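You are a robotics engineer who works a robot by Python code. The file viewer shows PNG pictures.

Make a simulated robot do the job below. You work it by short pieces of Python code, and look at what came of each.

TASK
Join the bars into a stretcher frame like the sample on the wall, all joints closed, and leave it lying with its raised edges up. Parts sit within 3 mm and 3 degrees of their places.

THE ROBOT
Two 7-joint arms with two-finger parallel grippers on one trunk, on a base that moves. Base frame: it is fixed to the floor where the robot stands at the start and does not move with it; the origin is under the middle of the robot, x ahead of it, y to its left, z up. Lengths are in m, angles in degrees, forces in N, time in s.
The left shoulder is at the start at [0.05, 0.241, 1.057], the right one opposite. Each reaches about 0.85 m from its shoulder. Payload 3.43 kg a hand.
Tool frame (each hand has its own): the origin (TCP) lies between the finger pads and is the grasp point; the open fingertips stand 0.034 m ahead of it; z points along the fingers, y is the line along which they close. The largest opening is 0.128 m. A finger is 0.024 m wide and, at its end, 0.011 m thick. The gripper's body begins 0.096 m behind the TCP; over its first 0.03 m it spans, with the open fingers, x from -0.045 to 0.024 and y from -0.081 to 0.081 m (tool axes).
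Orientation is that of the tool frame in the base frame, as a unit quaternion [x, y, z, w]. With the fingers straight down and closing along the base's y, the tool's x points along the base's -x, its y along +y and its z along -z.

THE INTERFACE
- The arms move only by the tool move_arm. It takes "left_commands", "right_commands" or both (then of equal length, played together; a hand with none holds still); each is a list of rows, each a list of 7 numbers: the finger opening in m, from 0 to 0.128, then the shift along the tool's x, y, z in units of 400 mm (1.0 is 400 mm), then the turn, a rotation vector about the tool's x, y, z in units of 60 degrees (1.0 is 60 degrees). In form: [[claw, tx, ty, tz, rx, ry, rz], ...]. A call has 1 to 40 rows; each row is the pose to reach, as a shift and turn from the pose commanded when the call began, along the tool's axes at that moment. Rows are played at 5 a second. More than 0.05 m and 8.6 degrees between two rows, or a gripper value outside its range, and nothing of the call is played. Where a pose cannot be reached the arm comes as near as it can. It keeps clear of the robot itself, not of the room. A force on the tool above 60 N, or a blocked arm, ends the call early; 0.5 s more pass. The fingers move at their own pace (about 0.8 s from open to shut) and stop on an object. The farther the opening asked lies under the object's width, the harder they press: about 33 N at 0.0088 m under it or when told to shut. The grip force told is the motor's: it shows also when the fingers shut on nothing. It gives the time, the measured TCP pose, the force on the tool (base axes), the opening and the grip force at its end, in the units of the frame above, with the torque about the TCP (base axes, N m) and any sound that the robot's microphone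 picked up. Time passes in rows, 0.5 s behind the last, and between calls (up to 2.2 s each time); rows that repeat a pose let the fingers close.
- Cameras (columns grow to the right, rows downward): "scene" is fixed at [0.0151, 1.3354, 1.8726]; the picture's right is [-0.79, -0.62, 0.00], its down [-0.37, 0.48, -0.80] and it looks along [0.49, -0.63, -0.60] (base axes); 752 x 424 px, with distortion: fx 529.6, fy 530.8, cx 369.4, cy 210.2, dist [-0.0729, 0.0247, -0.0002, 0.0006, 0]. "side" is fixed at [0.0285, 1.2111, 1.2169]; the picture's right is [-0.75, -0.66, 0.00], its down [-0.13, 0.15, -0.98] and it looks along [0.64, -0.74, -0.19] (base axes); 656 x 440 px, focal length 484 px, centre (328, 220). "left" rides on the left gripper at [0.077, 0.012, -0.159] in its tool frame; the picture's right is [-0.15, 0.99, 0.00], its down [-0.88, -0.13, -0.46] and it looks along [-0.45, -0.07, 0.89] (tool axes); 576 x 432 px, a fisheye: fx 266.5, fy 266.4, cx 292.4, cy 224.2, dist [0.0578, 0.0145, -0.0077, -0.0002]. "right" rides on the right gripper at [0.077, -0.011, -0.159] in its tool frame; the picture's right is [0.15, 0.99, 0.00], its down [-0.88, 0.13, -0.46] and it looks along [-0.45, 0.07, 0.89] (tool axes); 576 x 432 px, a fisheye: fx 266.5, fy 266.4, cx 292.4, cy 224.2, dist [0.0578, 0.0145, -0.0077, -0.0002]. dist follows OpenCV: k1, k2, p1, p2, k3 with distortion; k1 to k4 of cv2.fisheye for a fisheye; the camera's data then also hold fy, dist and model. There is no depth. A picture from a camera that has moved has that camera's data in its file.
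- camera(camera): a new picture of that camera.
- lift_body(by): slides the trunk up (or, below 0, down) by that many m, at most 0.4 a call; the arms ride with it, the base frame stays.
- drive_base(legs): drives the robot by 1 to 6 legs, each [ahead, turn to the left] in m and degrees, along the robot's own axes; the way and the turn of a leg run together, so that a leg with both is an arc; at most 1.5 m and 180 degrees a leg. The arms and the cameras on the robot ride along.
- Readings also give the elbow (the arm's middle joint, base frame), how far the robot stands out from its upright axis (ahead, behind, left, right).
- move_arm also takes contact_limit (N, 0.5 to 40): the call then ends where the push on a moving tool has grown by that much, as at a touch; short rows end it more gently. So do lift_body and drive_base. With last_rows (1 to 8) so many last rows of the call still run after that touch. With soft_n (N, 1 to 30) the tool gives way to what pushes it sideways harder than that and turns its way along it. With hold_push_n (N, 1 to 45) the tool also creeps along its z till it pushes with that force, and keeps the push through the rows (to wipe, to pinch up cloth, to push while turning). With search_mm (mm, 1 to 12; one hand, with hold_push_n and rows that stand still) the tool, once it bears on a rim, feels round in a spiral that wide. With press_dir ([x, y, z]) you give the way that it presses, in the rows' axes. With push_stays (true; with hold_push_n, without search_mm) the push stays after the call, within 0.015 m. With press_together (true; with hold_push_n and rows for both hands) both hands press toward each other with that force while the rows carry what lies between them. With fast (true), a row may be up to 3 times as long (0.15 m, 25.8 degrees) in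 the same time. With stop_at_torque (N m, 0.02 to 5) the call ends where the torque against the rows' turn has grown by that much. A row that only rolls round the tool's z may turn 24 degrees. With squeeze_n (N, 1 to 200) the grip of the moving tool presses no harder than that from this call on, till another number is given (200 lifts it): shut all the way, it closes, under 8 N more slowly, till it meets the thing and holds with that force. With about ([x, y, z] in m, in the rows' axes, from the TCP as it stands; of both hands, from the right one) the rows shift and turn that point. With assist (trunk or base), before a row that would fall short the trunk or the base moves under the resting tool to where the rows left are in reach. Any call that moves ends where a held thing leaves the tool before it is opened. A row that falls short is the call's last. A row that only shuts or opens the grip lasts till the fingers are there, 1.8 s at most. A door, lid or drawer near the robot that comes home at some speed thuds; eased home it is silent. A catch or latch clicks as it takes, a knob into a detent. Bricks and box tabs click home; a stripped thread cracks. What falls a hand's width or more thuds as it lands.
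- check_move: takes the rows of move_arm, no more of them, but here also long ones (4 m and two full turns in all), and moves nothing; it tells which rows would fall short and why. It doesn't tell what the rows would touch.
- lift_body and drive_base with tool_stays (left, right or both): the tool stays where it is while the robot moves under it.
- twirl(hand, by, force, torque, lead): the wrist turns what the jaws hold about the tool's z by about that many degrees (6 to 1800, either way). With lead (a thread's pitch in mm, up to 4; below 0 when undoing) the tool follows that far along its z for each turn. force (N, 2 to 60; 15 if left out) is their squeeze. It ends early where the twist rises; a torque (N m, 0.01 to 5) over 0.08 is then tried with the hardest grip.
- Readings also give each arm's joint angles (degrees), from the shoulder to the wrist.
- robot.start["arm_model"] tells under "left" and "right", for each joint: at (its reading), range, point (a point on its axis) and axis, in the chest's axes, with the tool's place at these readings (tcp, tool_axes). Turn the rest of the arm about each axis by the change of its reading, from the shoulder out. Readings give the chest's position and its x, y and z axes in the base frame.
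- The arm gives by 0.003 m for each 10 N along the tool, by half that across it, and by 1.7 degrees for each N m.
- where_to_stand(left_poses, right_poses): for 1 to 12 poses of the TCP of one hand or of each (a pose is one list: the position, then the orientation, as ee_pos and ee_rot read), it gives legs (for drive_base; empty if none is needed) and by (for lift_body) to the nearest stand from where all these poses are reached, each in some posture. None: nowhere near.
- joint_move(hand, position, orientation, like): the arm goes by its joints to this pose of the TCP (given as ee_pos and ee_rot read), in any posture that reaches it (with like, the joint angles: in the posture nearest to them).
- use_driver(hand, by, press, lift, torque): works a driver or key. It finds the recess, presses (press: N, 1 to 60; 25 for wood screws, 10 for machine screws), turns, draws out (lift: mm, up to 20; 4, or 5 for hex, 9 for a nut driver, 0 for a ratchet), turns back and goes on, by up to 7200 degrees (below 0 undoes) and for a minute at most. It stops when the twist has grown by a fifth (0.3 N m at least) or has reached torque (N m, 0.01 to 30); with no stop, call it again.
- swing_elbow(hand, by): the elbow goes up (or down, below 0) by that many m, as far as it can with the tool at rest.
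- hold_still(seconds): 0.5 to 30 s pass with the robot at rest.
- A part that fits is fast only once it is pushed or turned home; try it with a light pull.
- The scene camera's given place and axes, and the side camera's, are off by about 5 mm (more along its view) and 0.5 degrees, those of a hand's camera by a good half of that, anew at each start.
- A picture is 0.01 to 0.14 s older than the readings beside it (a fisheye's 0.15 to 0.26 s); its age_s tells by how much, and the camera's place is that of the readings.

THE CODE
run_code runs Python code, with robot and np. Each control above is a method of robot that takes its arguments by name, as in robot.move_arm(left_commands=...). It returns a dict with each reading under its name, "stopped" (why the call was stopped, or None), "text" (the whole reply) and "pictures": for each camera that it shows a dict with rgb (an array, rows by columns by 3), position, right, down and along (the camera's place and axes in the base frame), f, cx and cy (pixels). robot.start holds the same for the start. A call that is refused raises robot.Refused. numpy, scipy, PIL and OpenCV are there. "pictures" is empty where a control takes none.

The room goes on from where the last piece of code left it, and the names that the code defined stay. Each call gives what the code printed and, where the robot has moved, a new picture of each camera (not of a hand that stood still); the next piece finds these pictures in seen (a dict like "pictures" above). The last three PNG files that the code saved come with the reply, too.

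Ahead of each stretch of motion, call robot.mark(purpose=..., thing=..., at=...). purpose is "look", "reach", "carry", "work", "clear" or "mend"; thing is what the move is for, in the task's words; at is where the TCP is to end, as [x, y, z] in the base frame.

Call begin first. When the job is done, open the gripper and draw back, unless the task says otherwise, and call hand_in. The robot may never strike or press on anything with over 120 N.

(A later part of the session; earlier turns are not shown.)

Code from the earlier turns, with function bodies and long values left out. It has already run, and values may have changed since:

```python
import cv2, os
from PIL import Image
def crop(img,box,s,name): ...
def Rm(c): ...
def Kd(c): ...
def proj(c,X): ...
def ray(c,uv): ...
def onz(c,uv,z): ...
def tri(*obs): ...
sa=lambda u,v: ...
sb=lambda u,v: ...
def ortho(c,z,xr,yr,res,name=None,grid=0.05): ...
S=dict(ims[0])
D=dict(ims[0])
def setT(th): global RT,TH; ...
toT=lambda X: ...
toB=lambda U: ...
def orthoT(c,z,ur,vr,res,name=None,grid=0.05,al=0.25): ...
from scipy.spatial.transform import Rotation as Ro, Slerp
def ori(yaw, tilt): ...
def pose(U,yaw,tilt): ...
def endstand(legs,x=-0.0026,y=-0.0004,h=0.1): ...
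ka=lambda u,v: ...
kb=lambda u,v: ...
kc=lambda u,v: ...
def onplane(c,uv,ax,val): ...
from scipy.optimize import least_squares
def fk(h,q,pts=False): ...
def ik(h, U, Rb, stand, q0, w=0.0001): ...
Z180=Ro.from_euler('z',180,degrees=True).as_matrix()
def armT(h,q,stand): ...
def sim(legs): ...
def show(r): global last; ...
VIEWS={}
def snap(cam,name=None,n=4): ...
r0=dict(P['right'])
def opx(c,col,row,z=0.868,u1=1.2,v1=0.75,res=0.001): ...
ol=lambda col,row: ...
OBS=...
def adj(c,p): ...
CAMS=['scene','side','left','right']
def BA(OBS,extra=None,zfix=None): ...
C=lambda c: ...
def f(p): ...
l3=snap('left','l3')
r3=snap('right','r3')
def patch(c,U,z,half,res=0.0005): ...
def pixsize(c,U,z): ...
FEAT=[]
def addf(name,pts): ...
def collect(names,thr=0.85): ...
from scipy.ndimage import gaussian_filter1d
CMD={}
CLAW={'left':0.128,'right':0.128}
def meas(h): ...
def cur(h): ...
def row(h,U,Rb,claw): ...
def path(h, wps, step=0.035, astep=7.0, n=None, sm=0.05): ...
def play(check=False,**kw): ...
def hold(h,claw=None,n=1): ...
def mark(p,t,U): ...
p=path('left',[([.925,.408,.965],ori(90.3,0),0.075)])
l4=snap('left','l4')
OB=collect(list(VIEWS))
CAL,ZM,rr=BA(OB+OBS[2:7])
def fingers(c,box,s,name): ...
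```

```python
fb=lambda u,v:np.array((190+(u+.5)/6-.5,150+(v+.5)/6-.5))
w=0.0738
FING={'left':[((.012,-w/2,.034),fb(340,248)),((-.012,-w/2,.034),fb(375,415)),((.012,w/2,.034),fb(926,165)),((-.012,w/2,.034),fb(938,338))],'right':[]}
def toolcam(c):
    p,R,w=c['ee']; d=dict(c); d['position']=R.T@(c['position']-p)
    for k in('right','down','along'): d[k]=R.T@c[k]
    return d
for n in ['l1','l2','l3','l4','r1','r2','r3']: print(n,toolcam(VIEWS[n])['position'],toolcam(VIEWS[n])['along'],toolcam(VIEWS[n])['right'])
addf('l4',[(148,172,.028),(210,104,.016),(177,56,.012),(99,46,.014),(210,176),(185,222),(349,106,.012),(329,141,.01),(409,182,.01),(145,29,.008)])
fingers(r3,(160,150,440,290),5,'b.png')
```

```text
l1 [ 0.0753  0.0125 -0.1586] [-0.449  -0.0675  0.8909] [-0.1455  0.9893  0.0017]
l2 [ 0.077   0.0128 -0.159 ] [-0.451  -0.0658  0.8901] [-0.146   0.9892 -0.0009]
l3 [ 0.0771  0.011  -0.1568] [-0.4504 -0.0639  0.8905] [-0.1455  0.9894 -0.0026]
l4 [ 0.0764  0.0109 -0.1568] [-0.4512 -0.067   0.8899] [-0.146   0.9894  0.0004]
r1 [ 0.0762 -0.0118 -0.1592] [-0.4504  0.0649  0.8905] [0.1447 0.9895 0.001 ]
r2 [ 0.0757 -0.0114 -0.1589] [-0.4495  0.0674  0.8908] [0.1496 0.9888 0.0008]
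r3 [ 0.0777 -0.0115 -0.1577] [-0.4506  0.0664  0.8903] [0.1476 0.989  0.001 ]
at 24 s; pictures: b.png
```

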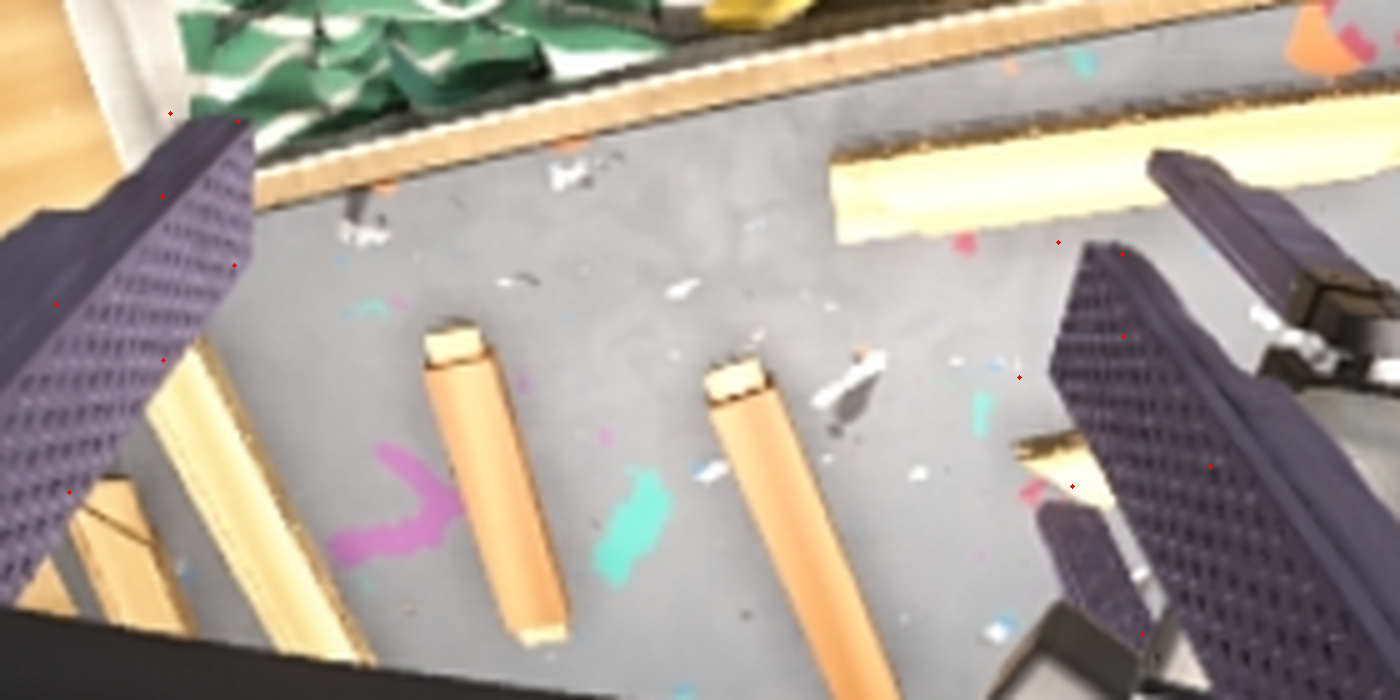

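```python
fr_=lambda u,v:np.array((160+(u+.5)/5-.5,150+(v+.5)/5-.5)); w=0.1283
FING['right']=[((.012,-w/2,.034),fr_(253,120)),((-.012,-w/2,.034),fr_(252,262)),((.012,w/2,.034),fr_(1086,241)),((-.012,w/2,.034),fr_(1048,374))]
NOM={}
for h in['left','right']:
    cs=[toolcam(c) for c in VIEWS.values() if c['cam']==h and 'ee' in c]; d=dict(cs[0]); sg=1 if h=='left' else -1
    d['position']=np.array([.077,.0115*sg,-.159]); al=np.array([-.4505,-.0665*sg,.8903]); al/=np.linalg.norm(al); ri=np.cross([0,0,-1],al); ri/=np.linalg.norm(ri); ri*=np.sign(ri[1])
    d['along']=al; d['right']=ri; d['down']=np.cross(al,ri); NOM[h]=d; print(ri,d['down'])
def BA2(OB,zfix=None):
    vs=[];
    for o in OB:
        for c,uv in o:
            if not any(c is v for v in vs): vs.append(c)
    idx=[np.array([j for j,o in enumerate(OB) for c,uv in o if c is v]) for v in vs]
    uvs=[np.array([uv for j,o in enumerate(OB) for c,uv in o if c is v],float) for v in vs]
    nv=len(vs); k0=25+6*nv
    x0=np.r_[np.zeros(24),ZM,np.zeros(6*nv),np.concatenate([onz(C(o[0][0]),o[0][1],ZM)[:2] for o in OB])]
    def f(x):
        cal={k:x[6*i:6*i+6] for i,k in enumerate(CAMS)}; r=[]
        for k in CAMS:
            s=1 if k in('scene','side') else 0.5
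            r+=[cal[k][:3]/(0.005*s*np.array([1,1,1.5])),cal[k][3:]/np.radians(0.5*s)]
            if k in FING:
                r.append(((proj(adj(NOM[k],cal[k]),[a for a,b in FING[k]])-np.array([b for a,b in FING[k]]))/np.array([0.6,1.0])).ravel())
        X=np.c_[x[k0:].reshape(-1,2),np.full(len(OB),x[24])]
        for i,v in enumerate(vs):
            e=x[25+6*i:31+6*i]; r+=[e[:3]/0.0006,e[3:]/np.radians(0.08)]
            r.append(((proj(adj(v,cal[v['cam']]+e),X[idx[i]])-uvs[i])/0.25).ravel())
        if zfix: r.append([(x[24]-zfix)/0.0005])
        return np.concatenate(r)
    r=least_squares(f,x0,loss='soft_l1',f_scale=2,x_scale=0.003)
    cov=np.linalg.inv(r.jac.T@r.jac); print('z',r.x[24],np.sqrt(cov[24,24]),'rms',np.sqrt(np.mean(r.fun**2)))
    for i,v in enumerate(vs): v['e']=r.x[25+6*i:31+6*i]
    cal={k:r.x[6*i:6*i+6] for i,k in enumerate(CAMS)}
    for k in CAMS: print(k,cal[k][:3],np.degrees(cal[k][3:]))
    print({n:(len(idx[[v is c for v in vs].index(True)]),(c['e'][:3]*1000).round(1).tolist()) for n,c in VIEWS.items() if any(v is c for v in vs)})
    return cal,r.x[24]
C=lambda c:adj(c,CAL[c['cam']]+c.get('e',0))
for it in range(2): CAL,ZM=BA2(collect(list(VIEWS)))
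orthoT(C(l4),ZM+0.018,(0.72,1.16),(0.15,0.65),0.0004,'a.png',0.02,0.15);
print(toT(seen['left']['position']),toT(l4['position']),toT(last['pictures']['left']['position']) if last['pictures'] else None)
```

```text
[-0.146   0.9893  0.    ] [-0.8808 -0.13   -0.4554]
[0.146  0.9893 0.    ] [-0.8808  0.13   -0.4554]
z 0.8656370495809194 0.0009588589742248798 rms 0.7499377116312519
scene [-0.001   0.003   0.0002] [-0.6206 -0.1954  0.3136]
side [-0.001   0.0056 -0.0025] [-0.2308 -0.2467  0.1506]
left [-0.0024  0.0013  0.0036] [ 0.0709 -0.3283  0.0734]
right [0.0003 0.0002 0.0053] [ 0.0241 -0.0845 -0.2996]
{'l1': (10, [-0.1, -0.4, -0.3]), 'r1': (8, [0.4, -0.2, 0.4]), 'l2': (8, [-0.3, -0.1, 0.1]), 'r2': (30, [0.4, -0.4, -0.4]), 'l3': (23, [-0.7, 0.0, -0.4]), 'r3': (22, [-0.2, 0.1, -0.6]), 'S': (25, [-0.0, 0.0, 0.0]), 'D': (17, [-0.0, 0.1, -0.0]), 'r0': (12, [0.4, 0.0, 0.5]), 'l4': (13, [0.2, 0.1, 0.1])}
z 0.8656366023141309 0.0009580668770416321 rms 0.740630352559258
scene [-0.0012  0.0029  0.0001] [-0.6229 -0.1883  0.3096]
side [-0.0009  0.0054 -0.0027] [-0.2409 -0.2468  0.1538]
left [-0.0024  0.0013  0.0036] [ 0.0763 -0.3359  0.0721]
right [0.0003 0.0002 0.0053] [ 0.0217 -0.0835 -0.2974]
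{'l1': (10, [-0.1, -0.4, -0.3]), 'r1': (8, [0.4, -0.2, 0.4]), 'l2': (8, [-0.3, -0.1, 0.1]), 'r2': (30, [0.4, -0.4, -0.4]), 'l3': (23, [-0.6, 0.0, -0.4]), 'r3': (22, [-0.2, 0.1, -0.7]), 'S': (25, [-0.0, 0.0, 0.0]), 'D': (17, [-0.0, 0.1, -0.0]), 'r0': (12, [0.4, -0.0, 0.5]), 'l4': (13, [0.2, 0.1, 0.1])}
[0.9129 0.3303 1.1205] [0.9129 0.3303 1.1205] None
at 24 s; pictures: a.png
```

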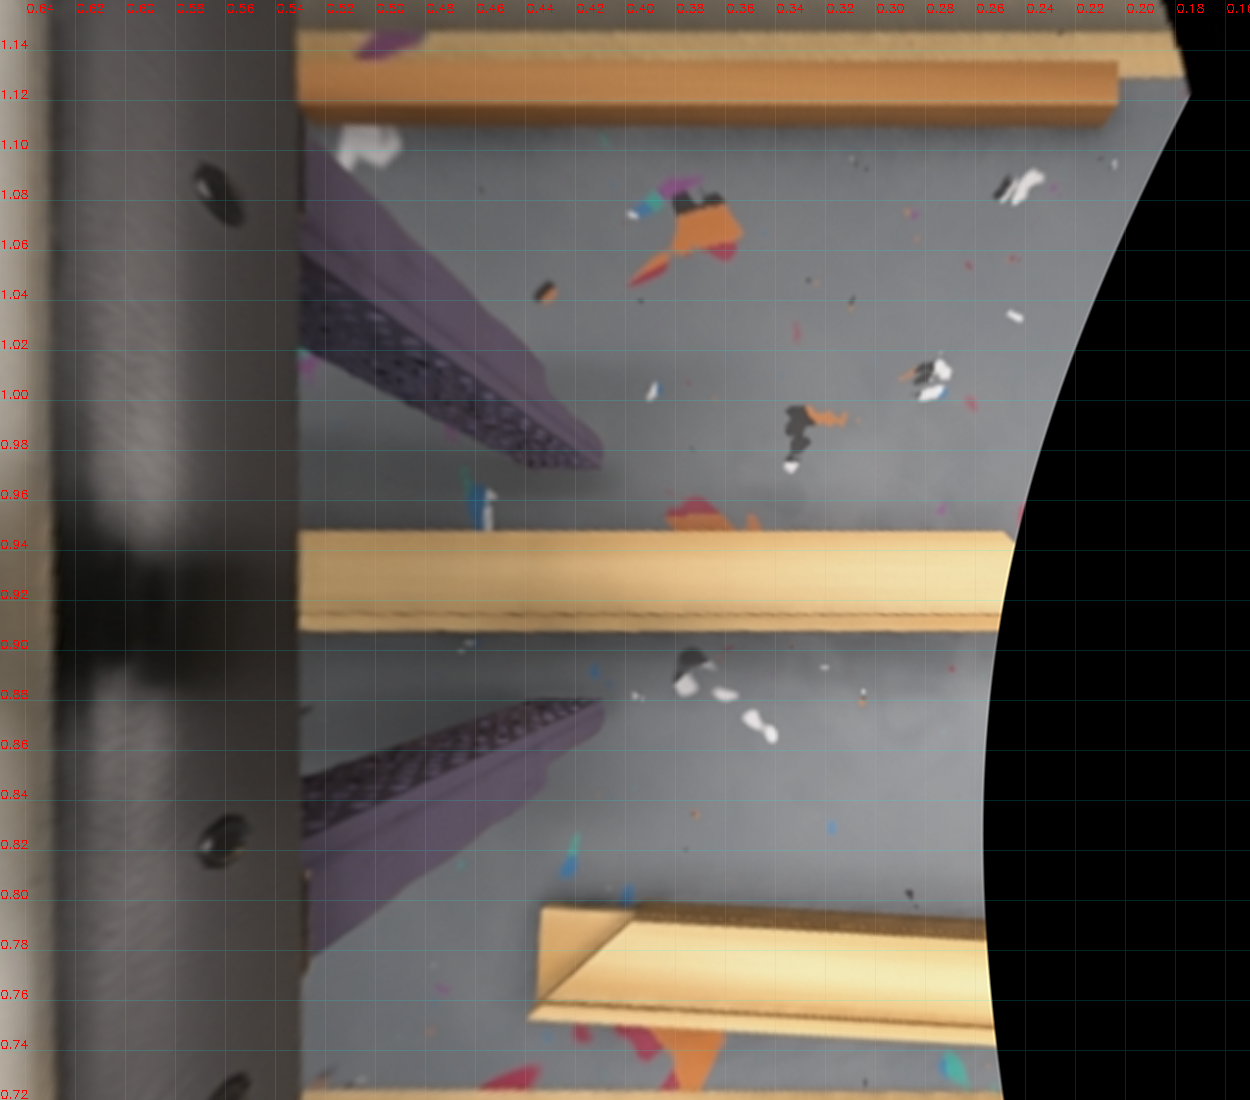

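```python
Rg=ori(90.15,0)
mark('reach','first long bar',[.9277,.408,.903])
play(left=path('left',[([.9277,.408,.910],Rg,0.06)],step=0.02))
play(left=path('left',[([.9277,.408,.8975],Rg,0.06)],n=9),contact_limit=4)
```

```text
t 25.4 stopped: None
left U [0.9283 0.4072 0.9083] y [-1.     -0.0027 -0.0012] z [ 0.0012 -0.0016 -1.    ] F [-0.5 -0.2 -0.1] T [0.   0.01 0.02] w 0.0592 0.0 q [92.3, 33.7, -97.0, 41.6, -84.4, 87.7, -61.2] elb [0.653 0.533 1.156]
right U [0.6152 0.0926 1.2891] y [0.3623 0.9321 0.0021] z [ 0.0025  0.0012 -1.    ] F [ 0.1 -0.6  0.4] T [-0.02 -0.    0.01] w 0.1283 0.1 q [140.3, -1.2, -106.0, 42.7, 137.3, -115.7, 47.8] elb [ 0.374 -0.011  1.38 ]
base [0.2163 0.2774] -21.1 chest [0.2156 0.2793 1.1475] out [0.688, 0.28, 0.457, 0.295]
["left joints allow a turn about the tool's z of: [110.0, -230.0]", 'stops so far: 1']
t 27.4 stopped: stopped in row 8 (left hand): the force on the tool changed by as much as was asked; the commanded pose now lies on the row's line, as far along as the tool got
left U [0.9286 0.4068 0.9028] y [-1.     -0.0027 -0.0012] z [ 0.0012 -0.0016 -1.    ] F [-0.2 -0.2  1.1] T [0.03 0.   0.02] w 0.0592 0.0 q [91.7, 33.7, -97.0, 41.6, -84.5, 87.1, -61.1] elb [0.654 0.534 1.15 ]
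right U [0.6151 0.0925 1.2891] y [0.3623 0.9321 0.0021] z [ 0.0025  0.0012 -1.    ] F [ 0.2 -0.4  0.2] T [-0.   -0.04  0.01] w 0.1283 0.0 q [140.3, -1.2, -106.0, 42.7, 137.3, -115.7, 47.8] elb [ 0.374 -0.011  1.38 ]
base [0.2163 0.2774] -21.1 chest [0.2155 0.2793 1.1474] out [0.688, 0.28, 0.457, 0.295]
["left joints allow a turn about the tool's z of: [110.0, -230.0]", 'stops so far: 1', "stopped in row 8 (left hand): the force on the tool changed by as much as was asked; the commanded pose now lies on the row's line, as far along as the tool got"]
at 27 s; pictures: scene, left, side
```

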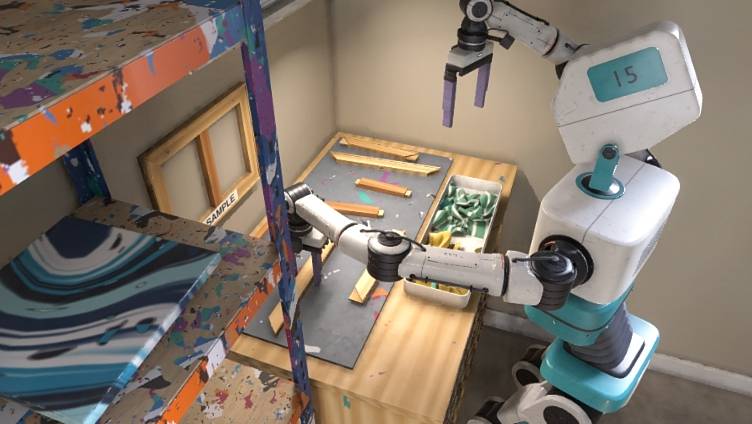

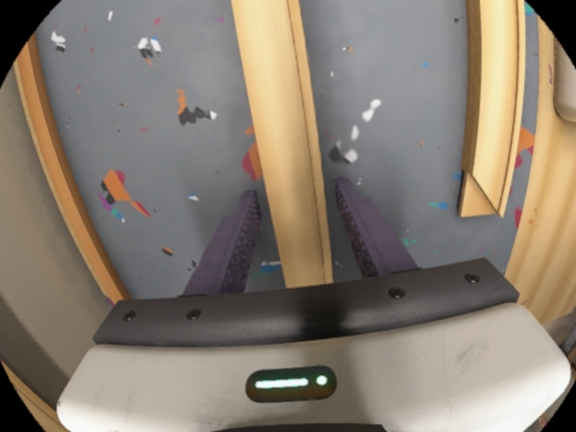

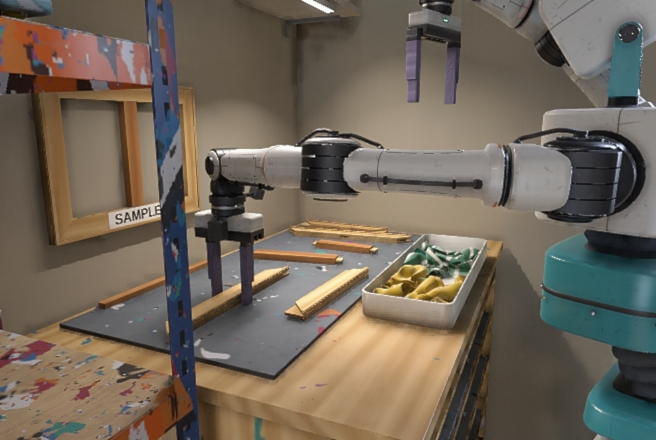

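```python
l5=snap('left','l5'); print(toT(l5['position']))
CMD['left']=(np.array([.9277,.408,.9040]),Rg)
play(left=[(np.array([.9277,.408,.906]),Rg,0.05)]+[(np.array([.9277,.408,.906]),Rg,0.0)]*2)
p=path('left',[([.925,.408,.945],Rg,None),([.905,.395,.952],ori(180,0),None),([.932,.372,.935],ori(270,0),None),([.932,.372,.9065],ori(270,0),None)],step=0.025,astep=7.8)
play(True,left=p)
```

```text
[0.9153 0.3314 1.0618]
t 28.7 stopped: None
left U [0.928  0.4075 0.904 ] y [-1.     -0.0027  0.0004] z [-0.0004 -0.0028 -1.    ] F [-0.1  0.3 -0.1] T [-0.02  0.02  0.01] w 0.0397 32.8 q [91.9, 33.7, -97.0, 41.6, -84.5, 87.3, -61.1] elb [0.655 0.536 1.154]
right U [0.6154 0.0926 1.289 ] y [0.3604 0.9328 0.0021] z [ 0.0025  0.0012 -1.    ] F [0.6 0.3 0.6] T [-0.02  0.02  0.  ] w 0.1283 0.0 q [140.3, -1.2, -106.0, 42.7, 137.3, -115.7, 47.8] elb [ 0.372 -0.014  1.382]
base [0.2163 0.2774] -21.1 chest [0.2157 0.2792 1.1475] out [0.688, 0.28, 0.457, 0.295]
["left joints allow a turn about the tool's z of: [110.0, -230.0]", 'stops so far: 1']
28 every row is in reach
at 29 s; pictures: scene, left, side
```

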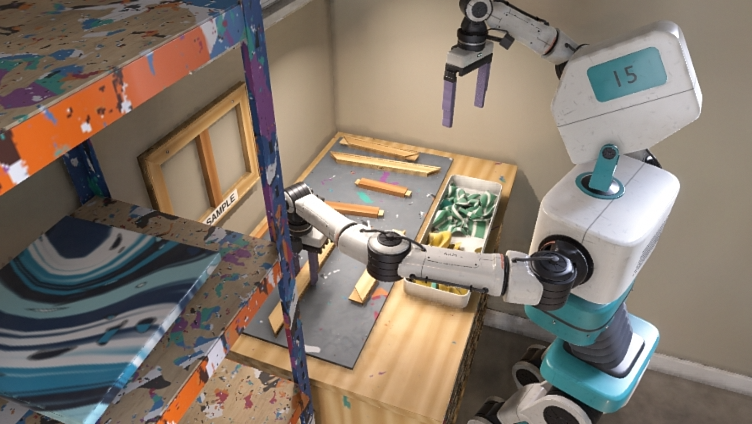

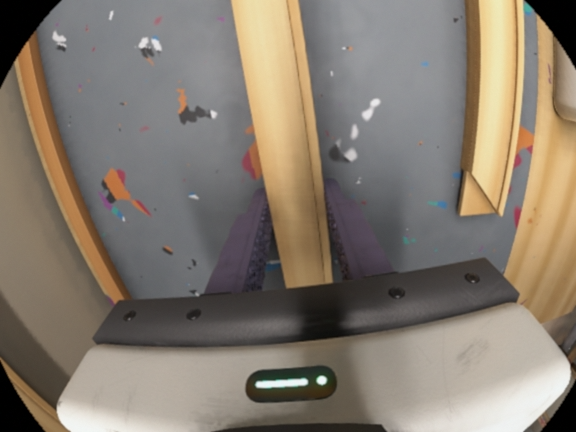

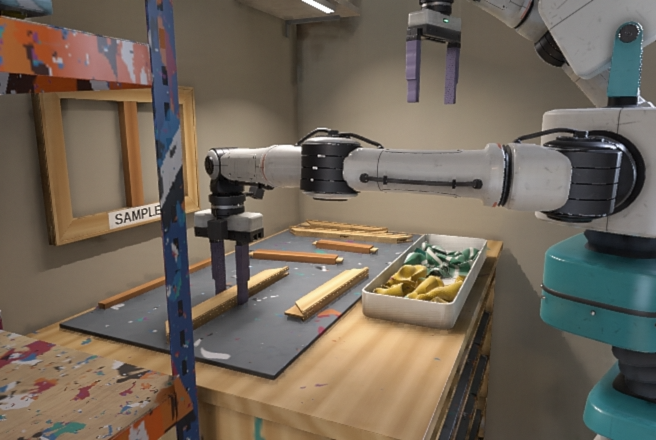

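```python
mark('carry','first long bar',[.932,.372,.9065])
play(left=p)
l6=snap('left','l6'); ZM=0.869
for h in FING: FING[h]=[((a[0],a[1]+np.sign(a[1])*0.0007,a[2]),b) for a,b in FING[h]]
for it in range(1): CAL,ZM=BA2(collect(list(VIEWS)),zfix=0.869)
orthoT(C(l6),ZM+0.018,(0.72,1.16),(0.15,0.65),0.0004,'a.png',0.02,0.15);
```

```text
t 34.8 stopped: None
left U [0.9333 0.3723 0.9048] y [ 1.     -0.0001 -0.0008] z [-0.0008  0.0044 -1.    ] F [-0.   0.3 -1. ] T [-0.02  0.02 -0.01] w 0.0397 33.4 q [91.6, 26.6, -97.4, 34.0, -83.8, 87.7, 118.3] elb [0.662 0.496 1.149]
right U [0.6154 0.0926 1.289 ] y [0.3604 0.9328 0.0021] z [ 0.0025  0.0012 -1.    ] F [ 0.5  0.8 -0.6] T [ 0.02 -0.02  0.02] w 0.1283 0.0 q [140.3, -1.2, -106.0, 42.7, 137.3, -115.7, 47.8] elb [ 0.372 -0.014  1.382]
base [0.2163 0.2774] -21.1 chest [0.2157 0.2792 1.1475] out [0.705, 0.28, 0.442, 0.295]
["left joints allow a turn about the tool's z of: [290.0, -50.0]", 'stops so far: 1']
z 0.8686185765967613 0.00045392291668109436 rms 0.7474550139486481
scene [-0.0011  0.0011 -0.0005] [-0.6228 -0.1714  0.2949]
side [ 0.001   0.0028 -0.002 ] [-0.2647 -0.3259  0.2102]
left [-0.0025  0.0017  0.0012] [-0.0094 -0.2734  0.0484]
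right [0.0003 0.0006 0.003 ] [ 0.0008 -0.0645 -0.3195]
{'l1': (10, [0.0, -0.1, -0.4]), 'r1': (7, [0.5, -0.0, 0.5]), 'l2': (8, [0.0, 0.2, -0.0]), 'r2': (30, [0.6, -0.2, -0.6]), 'l3': (23, [-0.3, 0.2, -0.6]), 'r3': (22, [-0.1, 0.2, -0.7]), 'S': (24, [-0.0, 0.0, -0.0]), 'D': (7, [0.0, 0.0, -0.0]), 'r0': (12, [0.6, 0.1, 0.7]), 'l4': (13, [0.7, 0.8, -0.1]), 'l5': (12, [-0.8, -1.1, 0.1]), 'l6': (6, [0.2, 0.4, 0.8])}
at 35 s; pictures: scene, left, side, a.png
```

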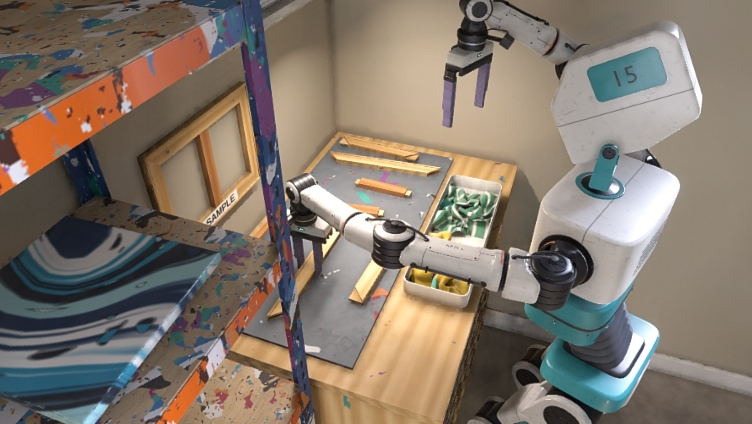

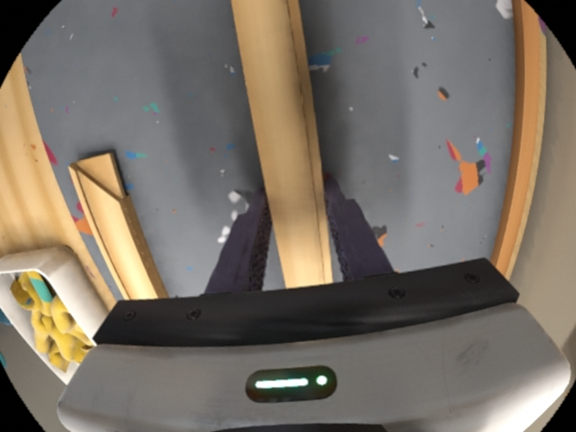

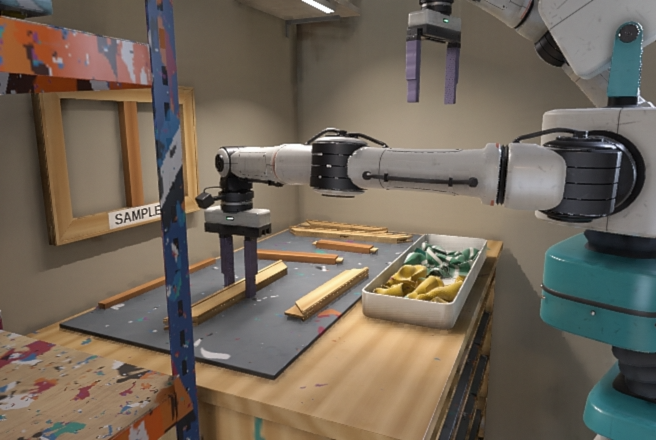

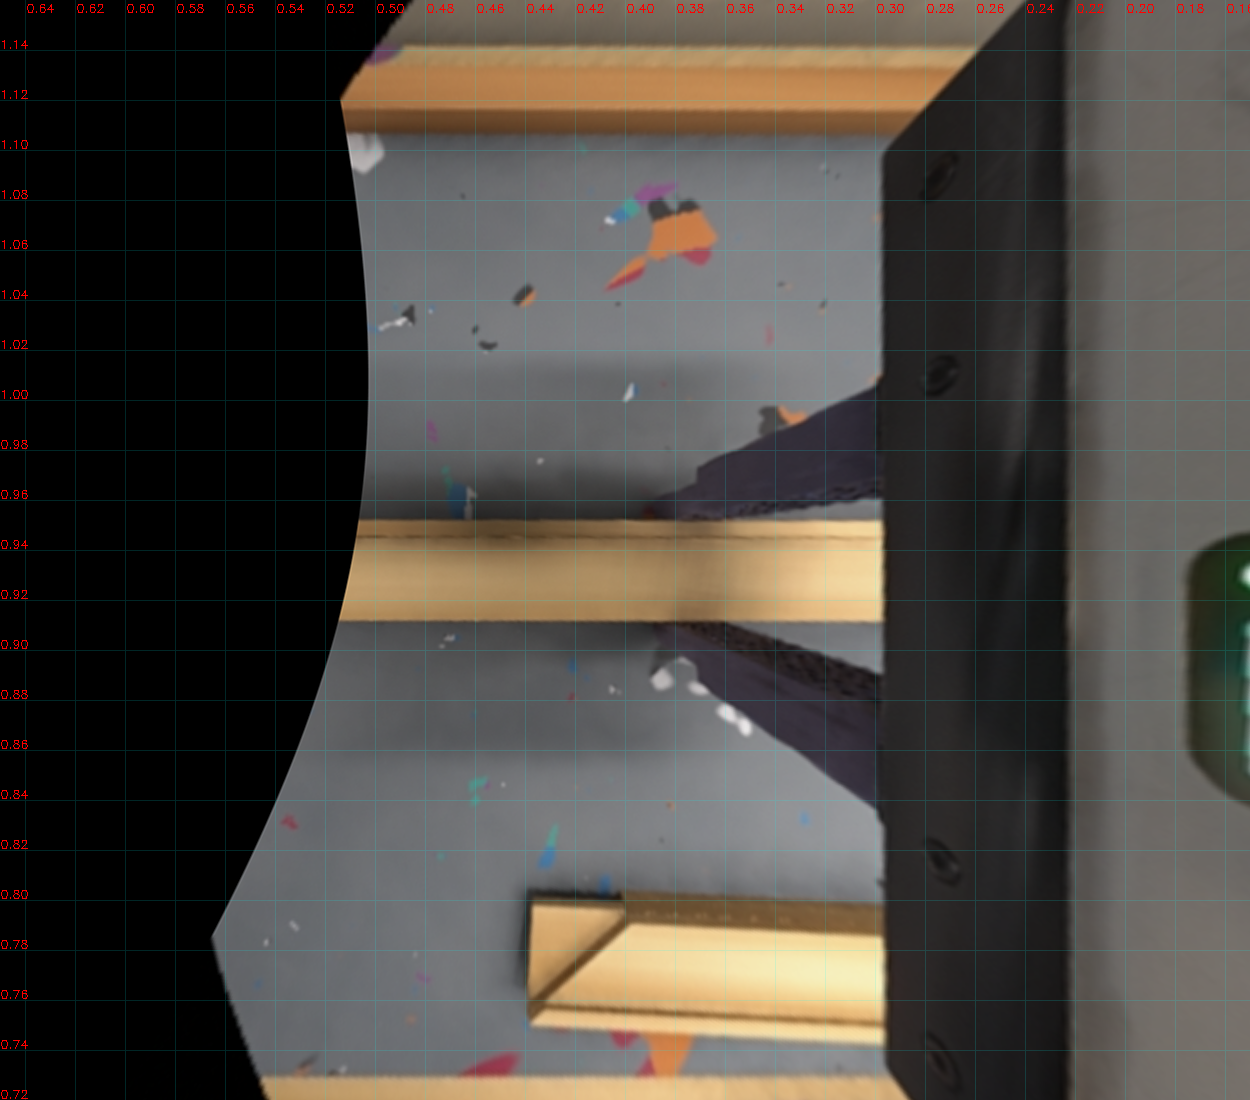

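```python
Rp=ori(0,32)@Z180
p0=[(np.array([.932,.372,.906]),ori(270,0),0.06)]*2
CL0=CLAW['left']; CLAW['left']=0.06
p1=path('left',[([.930,.372,.945],None,0.075),([.875,.372,.95],ori(10,28)@Z180,0.12),([.868,.372,.9075],Rp,0.12)],step=0.03,astep=7.8)
CLAW['left']=CL0
p2=[(np.array([u,.372,.9075]),Rp,0.12) for u in [.876,.886,.90,.918,.938,.958,.978,.998,1.016,1.031,1.042]]
play(True,left=p0+p1+p2+[(np.array([1.06,.372,.9075]),Rp,0.12)])
mark('work','first long bar',[1.055,.372,.9075])
play(left=p0+p1+p2)
l7=snap('left','l7')
orthoT(C(l7),ZM+0.018,(0.9,1.16),(0.12,0.62),0.0004,'a.png',0.02,0.15);
```

```text
30 every row is in reach
t 41.2 stopped: None
left U [1.0431 0.3704 0.9064] y [ 0.0038 -1.      0.0001] z [ 0.5271  0.002  -0.8498] F [ 0.5 -0.1  1. ] T [ 0.01 -0.    0.01] w 0.1211 0.0 q [91.9, 30.2, -106.1, 43.2, -98.2, 55.2, 41.1] elb [0.659 0.515 1.146]
right U [0.6153 0.0924 1.2891] y [0.3623 0.9321 0.002 ] z [ 0.0007  0.0019 -1.    ] F [1.  1.5 0.1] T [-0.02 -0.02 -0.03] w 0.1283 0.1 q [140.3, -1.4, -106.0, 42.2, 137.2, -116.0, 47.6] elb [ 0.374 -0.013  1.379]
base [0.2163 0.2774] -21.1 chest [0.2155 0.2783 1.1456] out [0.79, 0.28, 0.46, 0.295]
["left joints allow a turn about the tool's z of: [210.0, -130.0]", 'stops so far: 1']
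at 41 s; pictures: scene, left, side, a.png
```

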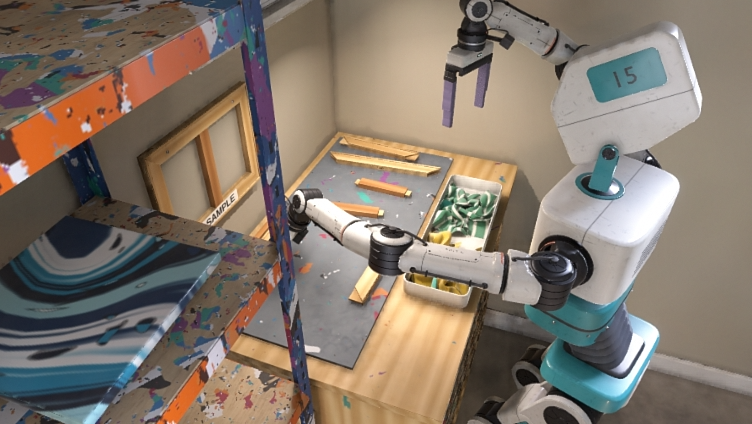

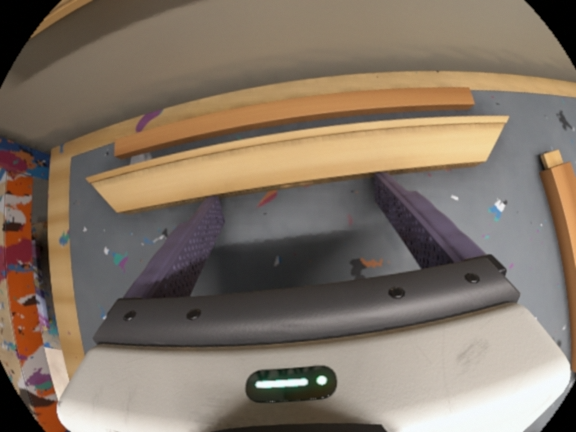

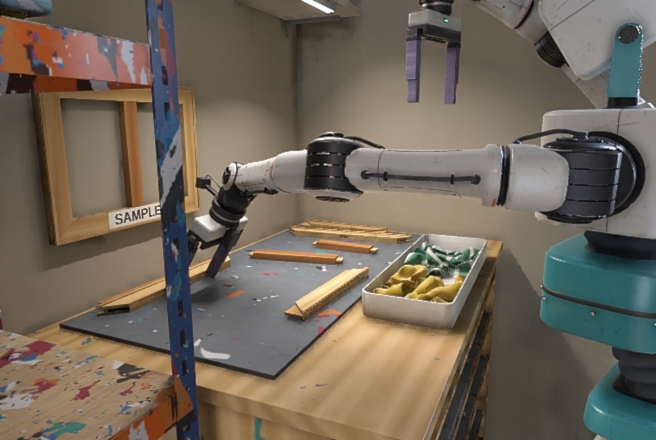

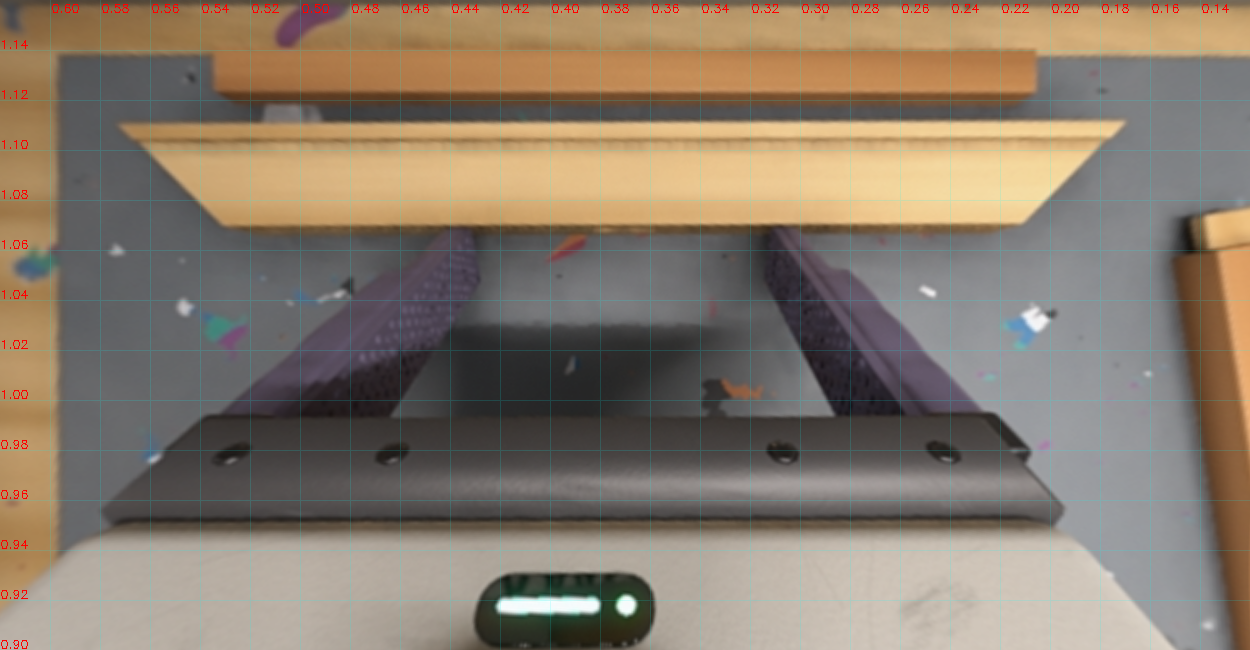

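```python
play(left=path('left',[([1.062,.372,.9075],Rp,0.12)],n=7),contact_limit=6)
l8=snap('left','l8')
orthoT(C(l8),ZM+0.018,(0.95,1.16),(0.14,0.60),0.00033,'a.png',0.02,0.15);
d=snap('side',n=6); crop(d['rgb'],(80,240,250,325),8,'b.png')
```

```text
t 43.0 stopped: stopped in row 7 (left hand): the force on the tool changed by as much as was asked; the commanded pose now lies on the row's line, as far along as the tool got
left U [1.056  0.3691 0.9059] y [-0.0004 -1.      0.0006] z [ 0.5254 -0.0007 -0.8509] F [ 0.8 -0.7  0.3] T [ 0.01 -0.03 -0.01] w 0.1211 0.0 q [90.3, 26.1, -104.2, 33.9, -95.6, 55.1, 34.6] elb [0.661 0.492 1.143]
right U [0.6152 0.0925 1.2891] y [0.3623 0.9321 0.002 ] z [ 0.0007  0.0019 -1.    ] F [0.3 0.1 0.2] T [-0.01 -0.01  0.01] w 0.1283 0.0 q [140.3, -1.4, -106.0, 42.1, 137.3, -116.0, 47.6] elb [ 0.374 -0.013  1.379]
base [0.2164 0.2773] -21.1 chest [0.2154 0.2783 1.1456] out [0.802, 0.28, 0.464, 0.295]
["left joints allow a turn about the tool's z of: [200.0, -130.0]", 'stops so far: 1', "stopped in row 7 (left hand): the force on the tool changed by as much as was asked; the commanded pose now lies on the row's line, as far along as the tool got"]
at 43 s; pictures: scene, left, side, a.png, b.png
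```

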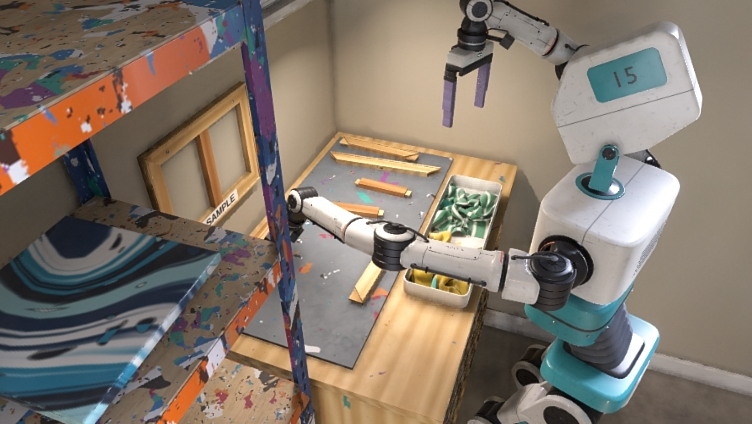

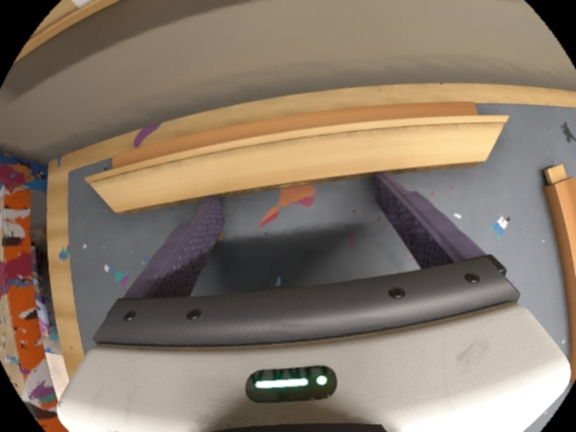

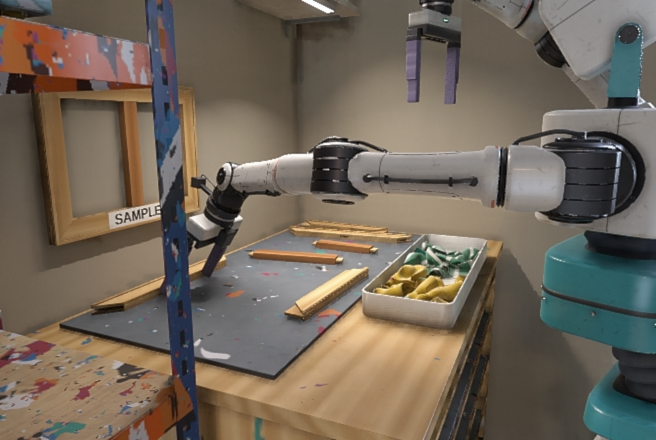

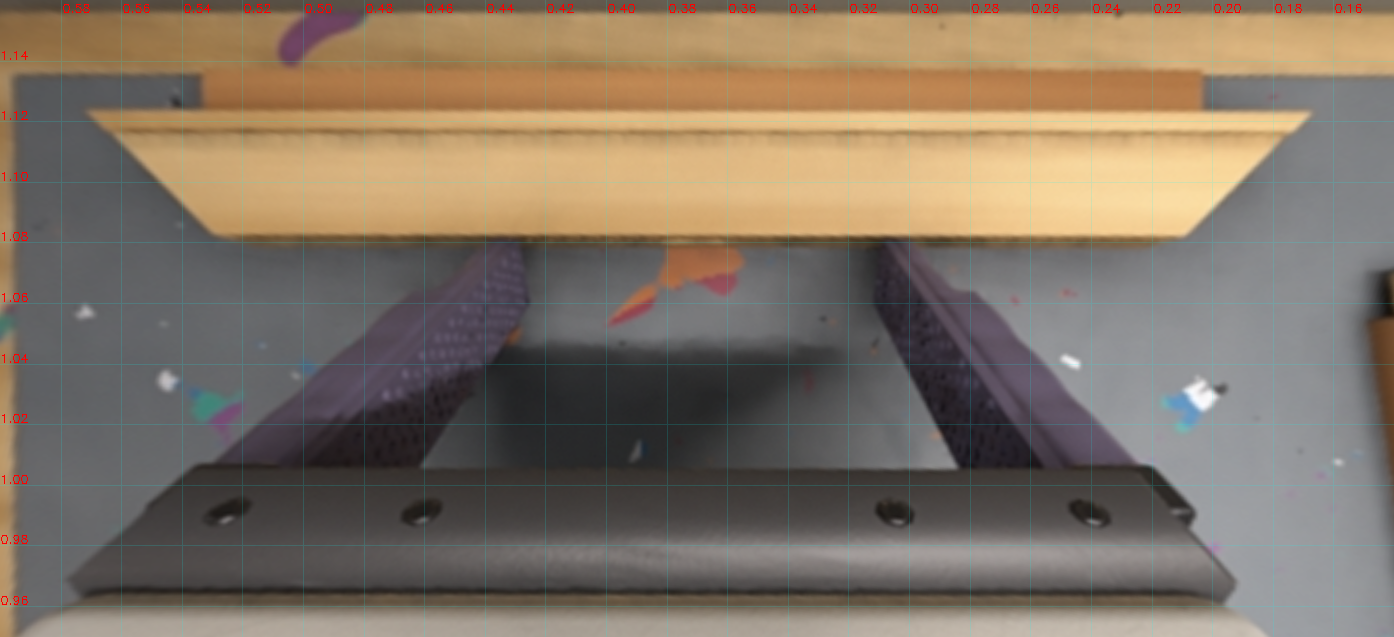

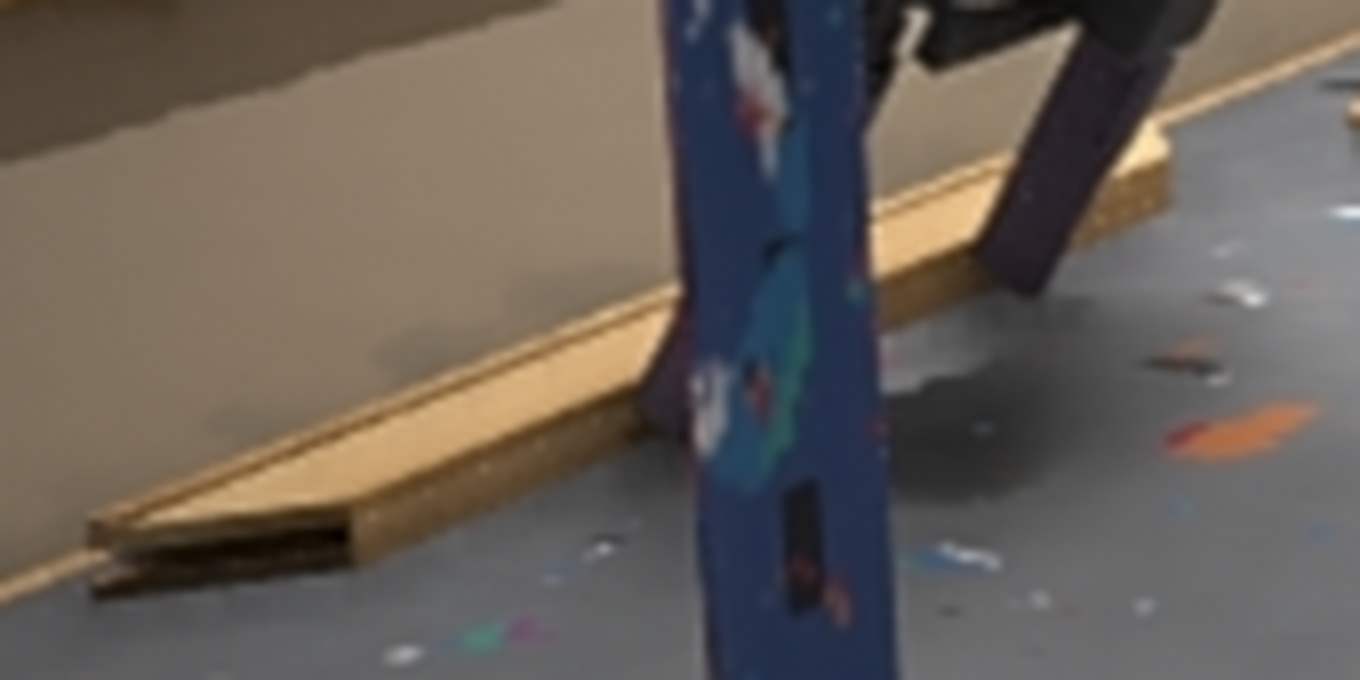

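```python
CMD['left']=(np.array([1.055,.372,.9075]),Rp)
Rs1=ori(87.2,22)@Z180
p=path('left',[([1.02,.37,.935],Rp,0.115),([.80,.285,.965],ori(80,22)@Z180,0.075),([.7645,.275,.945],Rs1,0.07)],step=0.035,astep=7.8)
play(True,left=p)
mark('reach','first short bar',[.7645,.275,.908])
play(left=p)
l9=snap('left','l9')
orthoT(C(l9),ZM+0.018,(0.68,0.9),(0.1,0.50),0.0003,'a.png',0.02,0.15);
```

```text
15 every row is in reach
t 46.4 stopped: None
left U [0.7643 0.2743 0.9423] y [ 0.9987 -0.0507 -0.0025] z [ 0.0168  0.376  -0.9265] F [ 0.7  0.4 -0.6] T [0.01 0.01 0.  ] w 0.0712 0.1 q [101.8, 20.4, -106.1, 74.6, -83.6, 102.5, 159.6] elb [0.656 0.466 1.201]
right U [0.6153 0.0927 1.2889] y [0.3604 0.9328 0.0021] z [ 0.0025  0.0012 -1.    ] F [-0.2 -0.1 -0.8] T [-0.03  0.01 -0.01] w 0.1283 0.0 q [140.3, -1.3, -106.0, 42.4, 137.3, -115.9, 47.7] elb [ 0.374 -0.013  1.379]
base [0.2163 0.2774] -21.1 chest [0.2153 0.278  1.1455] out [0.6, 0.28, 0.401, 0.295]
["left joints allow a turn about the tool's z of: [330.0, -10.0]", 'stops so far: 1']
at 47 s; pictures: scene, left, side, a.png
```

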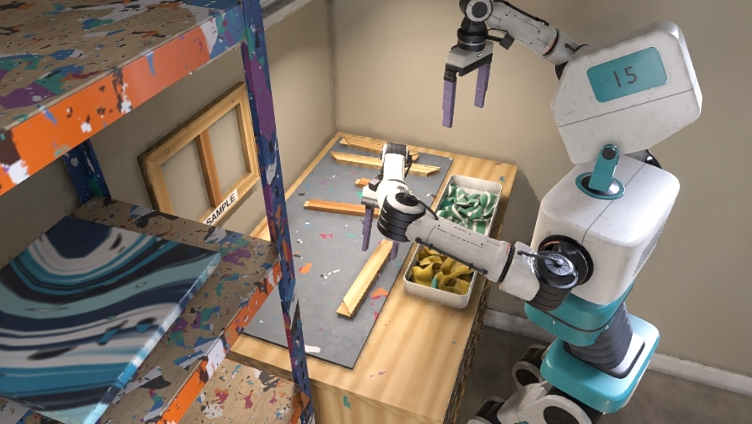

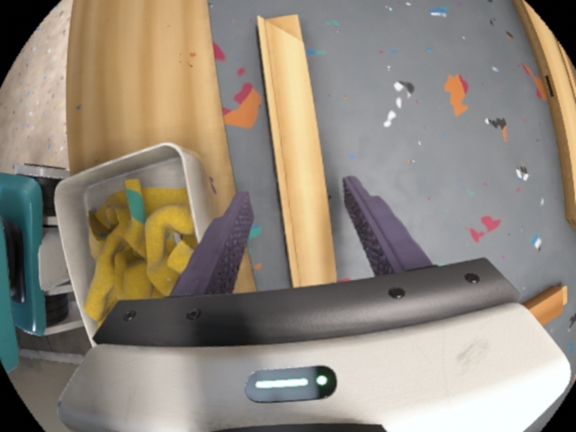

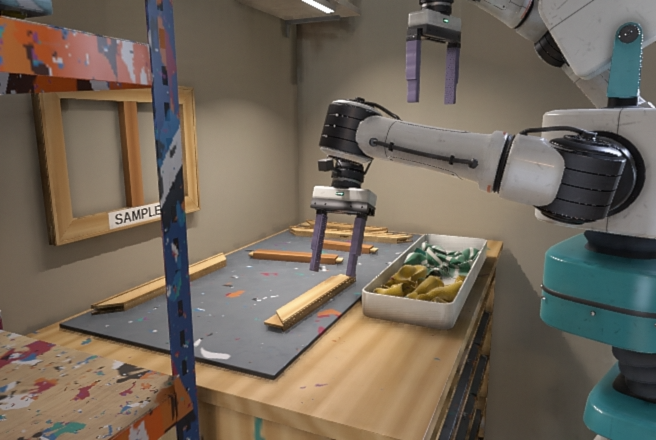

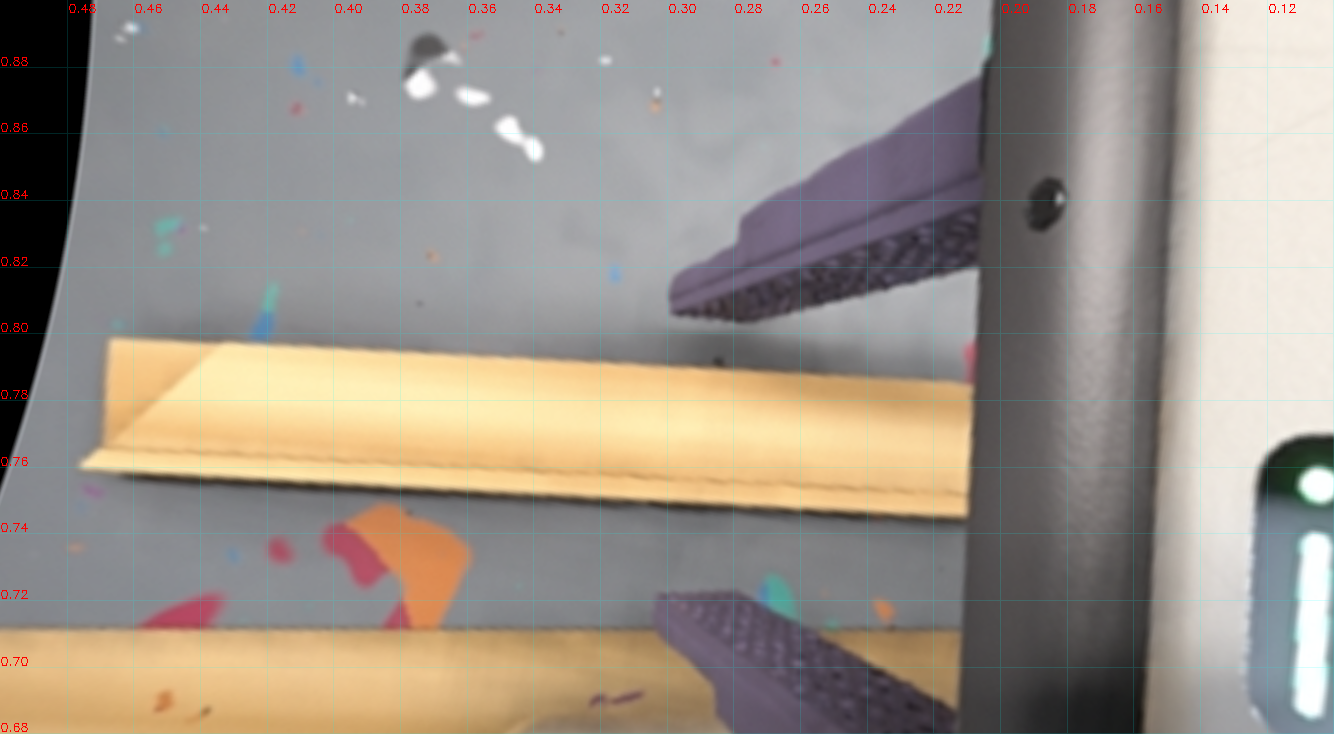

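```python
s=snap('scene',n=6)
orthoT(C(s),ZM+0.018,(0.45,1.2),(-0.45,0.75),0.001,'a.png',0.05)
df=np.abs(s['rgb'].astype(int)-S['rgb']).clip(0,80).astype(np.uint8)*3; crop(df,(230,110,530,380),3,'b.png')
l9b=snap('left'); print(np.abs(l9b['rgb'].astype(int)-l9['rgb']).max(2).max(), np.abs(l9b['rgb'].astype(int)-l9['rgb']).mean())
print([ (np.round(w[0],3)) for w in p])
```

```text
16 7.455333987054184
[array([1.046, 0.371, 0.914]), array([1.029, 0.37 , 0.926]), array([1.005, 0.364, 0.936]), array([0.984, 0.356, 0.94 ]), array([0.963, 0.348, 0.943]), array([0.942, 0.34 , 0.946]), array([0.921, 0.332, 0.948]), array([0.9  , 0.324, 0.951]), array([0.879, 0.316, 0.954]), array([0.858, 0.308, 0.957]), array([0.837, 0.299, 0.96 ]), array([0.816, 0.291, 0.962]), array([0.792, 0.283, 0.959]), array([0.774, 0.278, 0.95 ]), array([0.764, 0.275, 0.945])]
at 47 s; pictures: a.png, b.png
```

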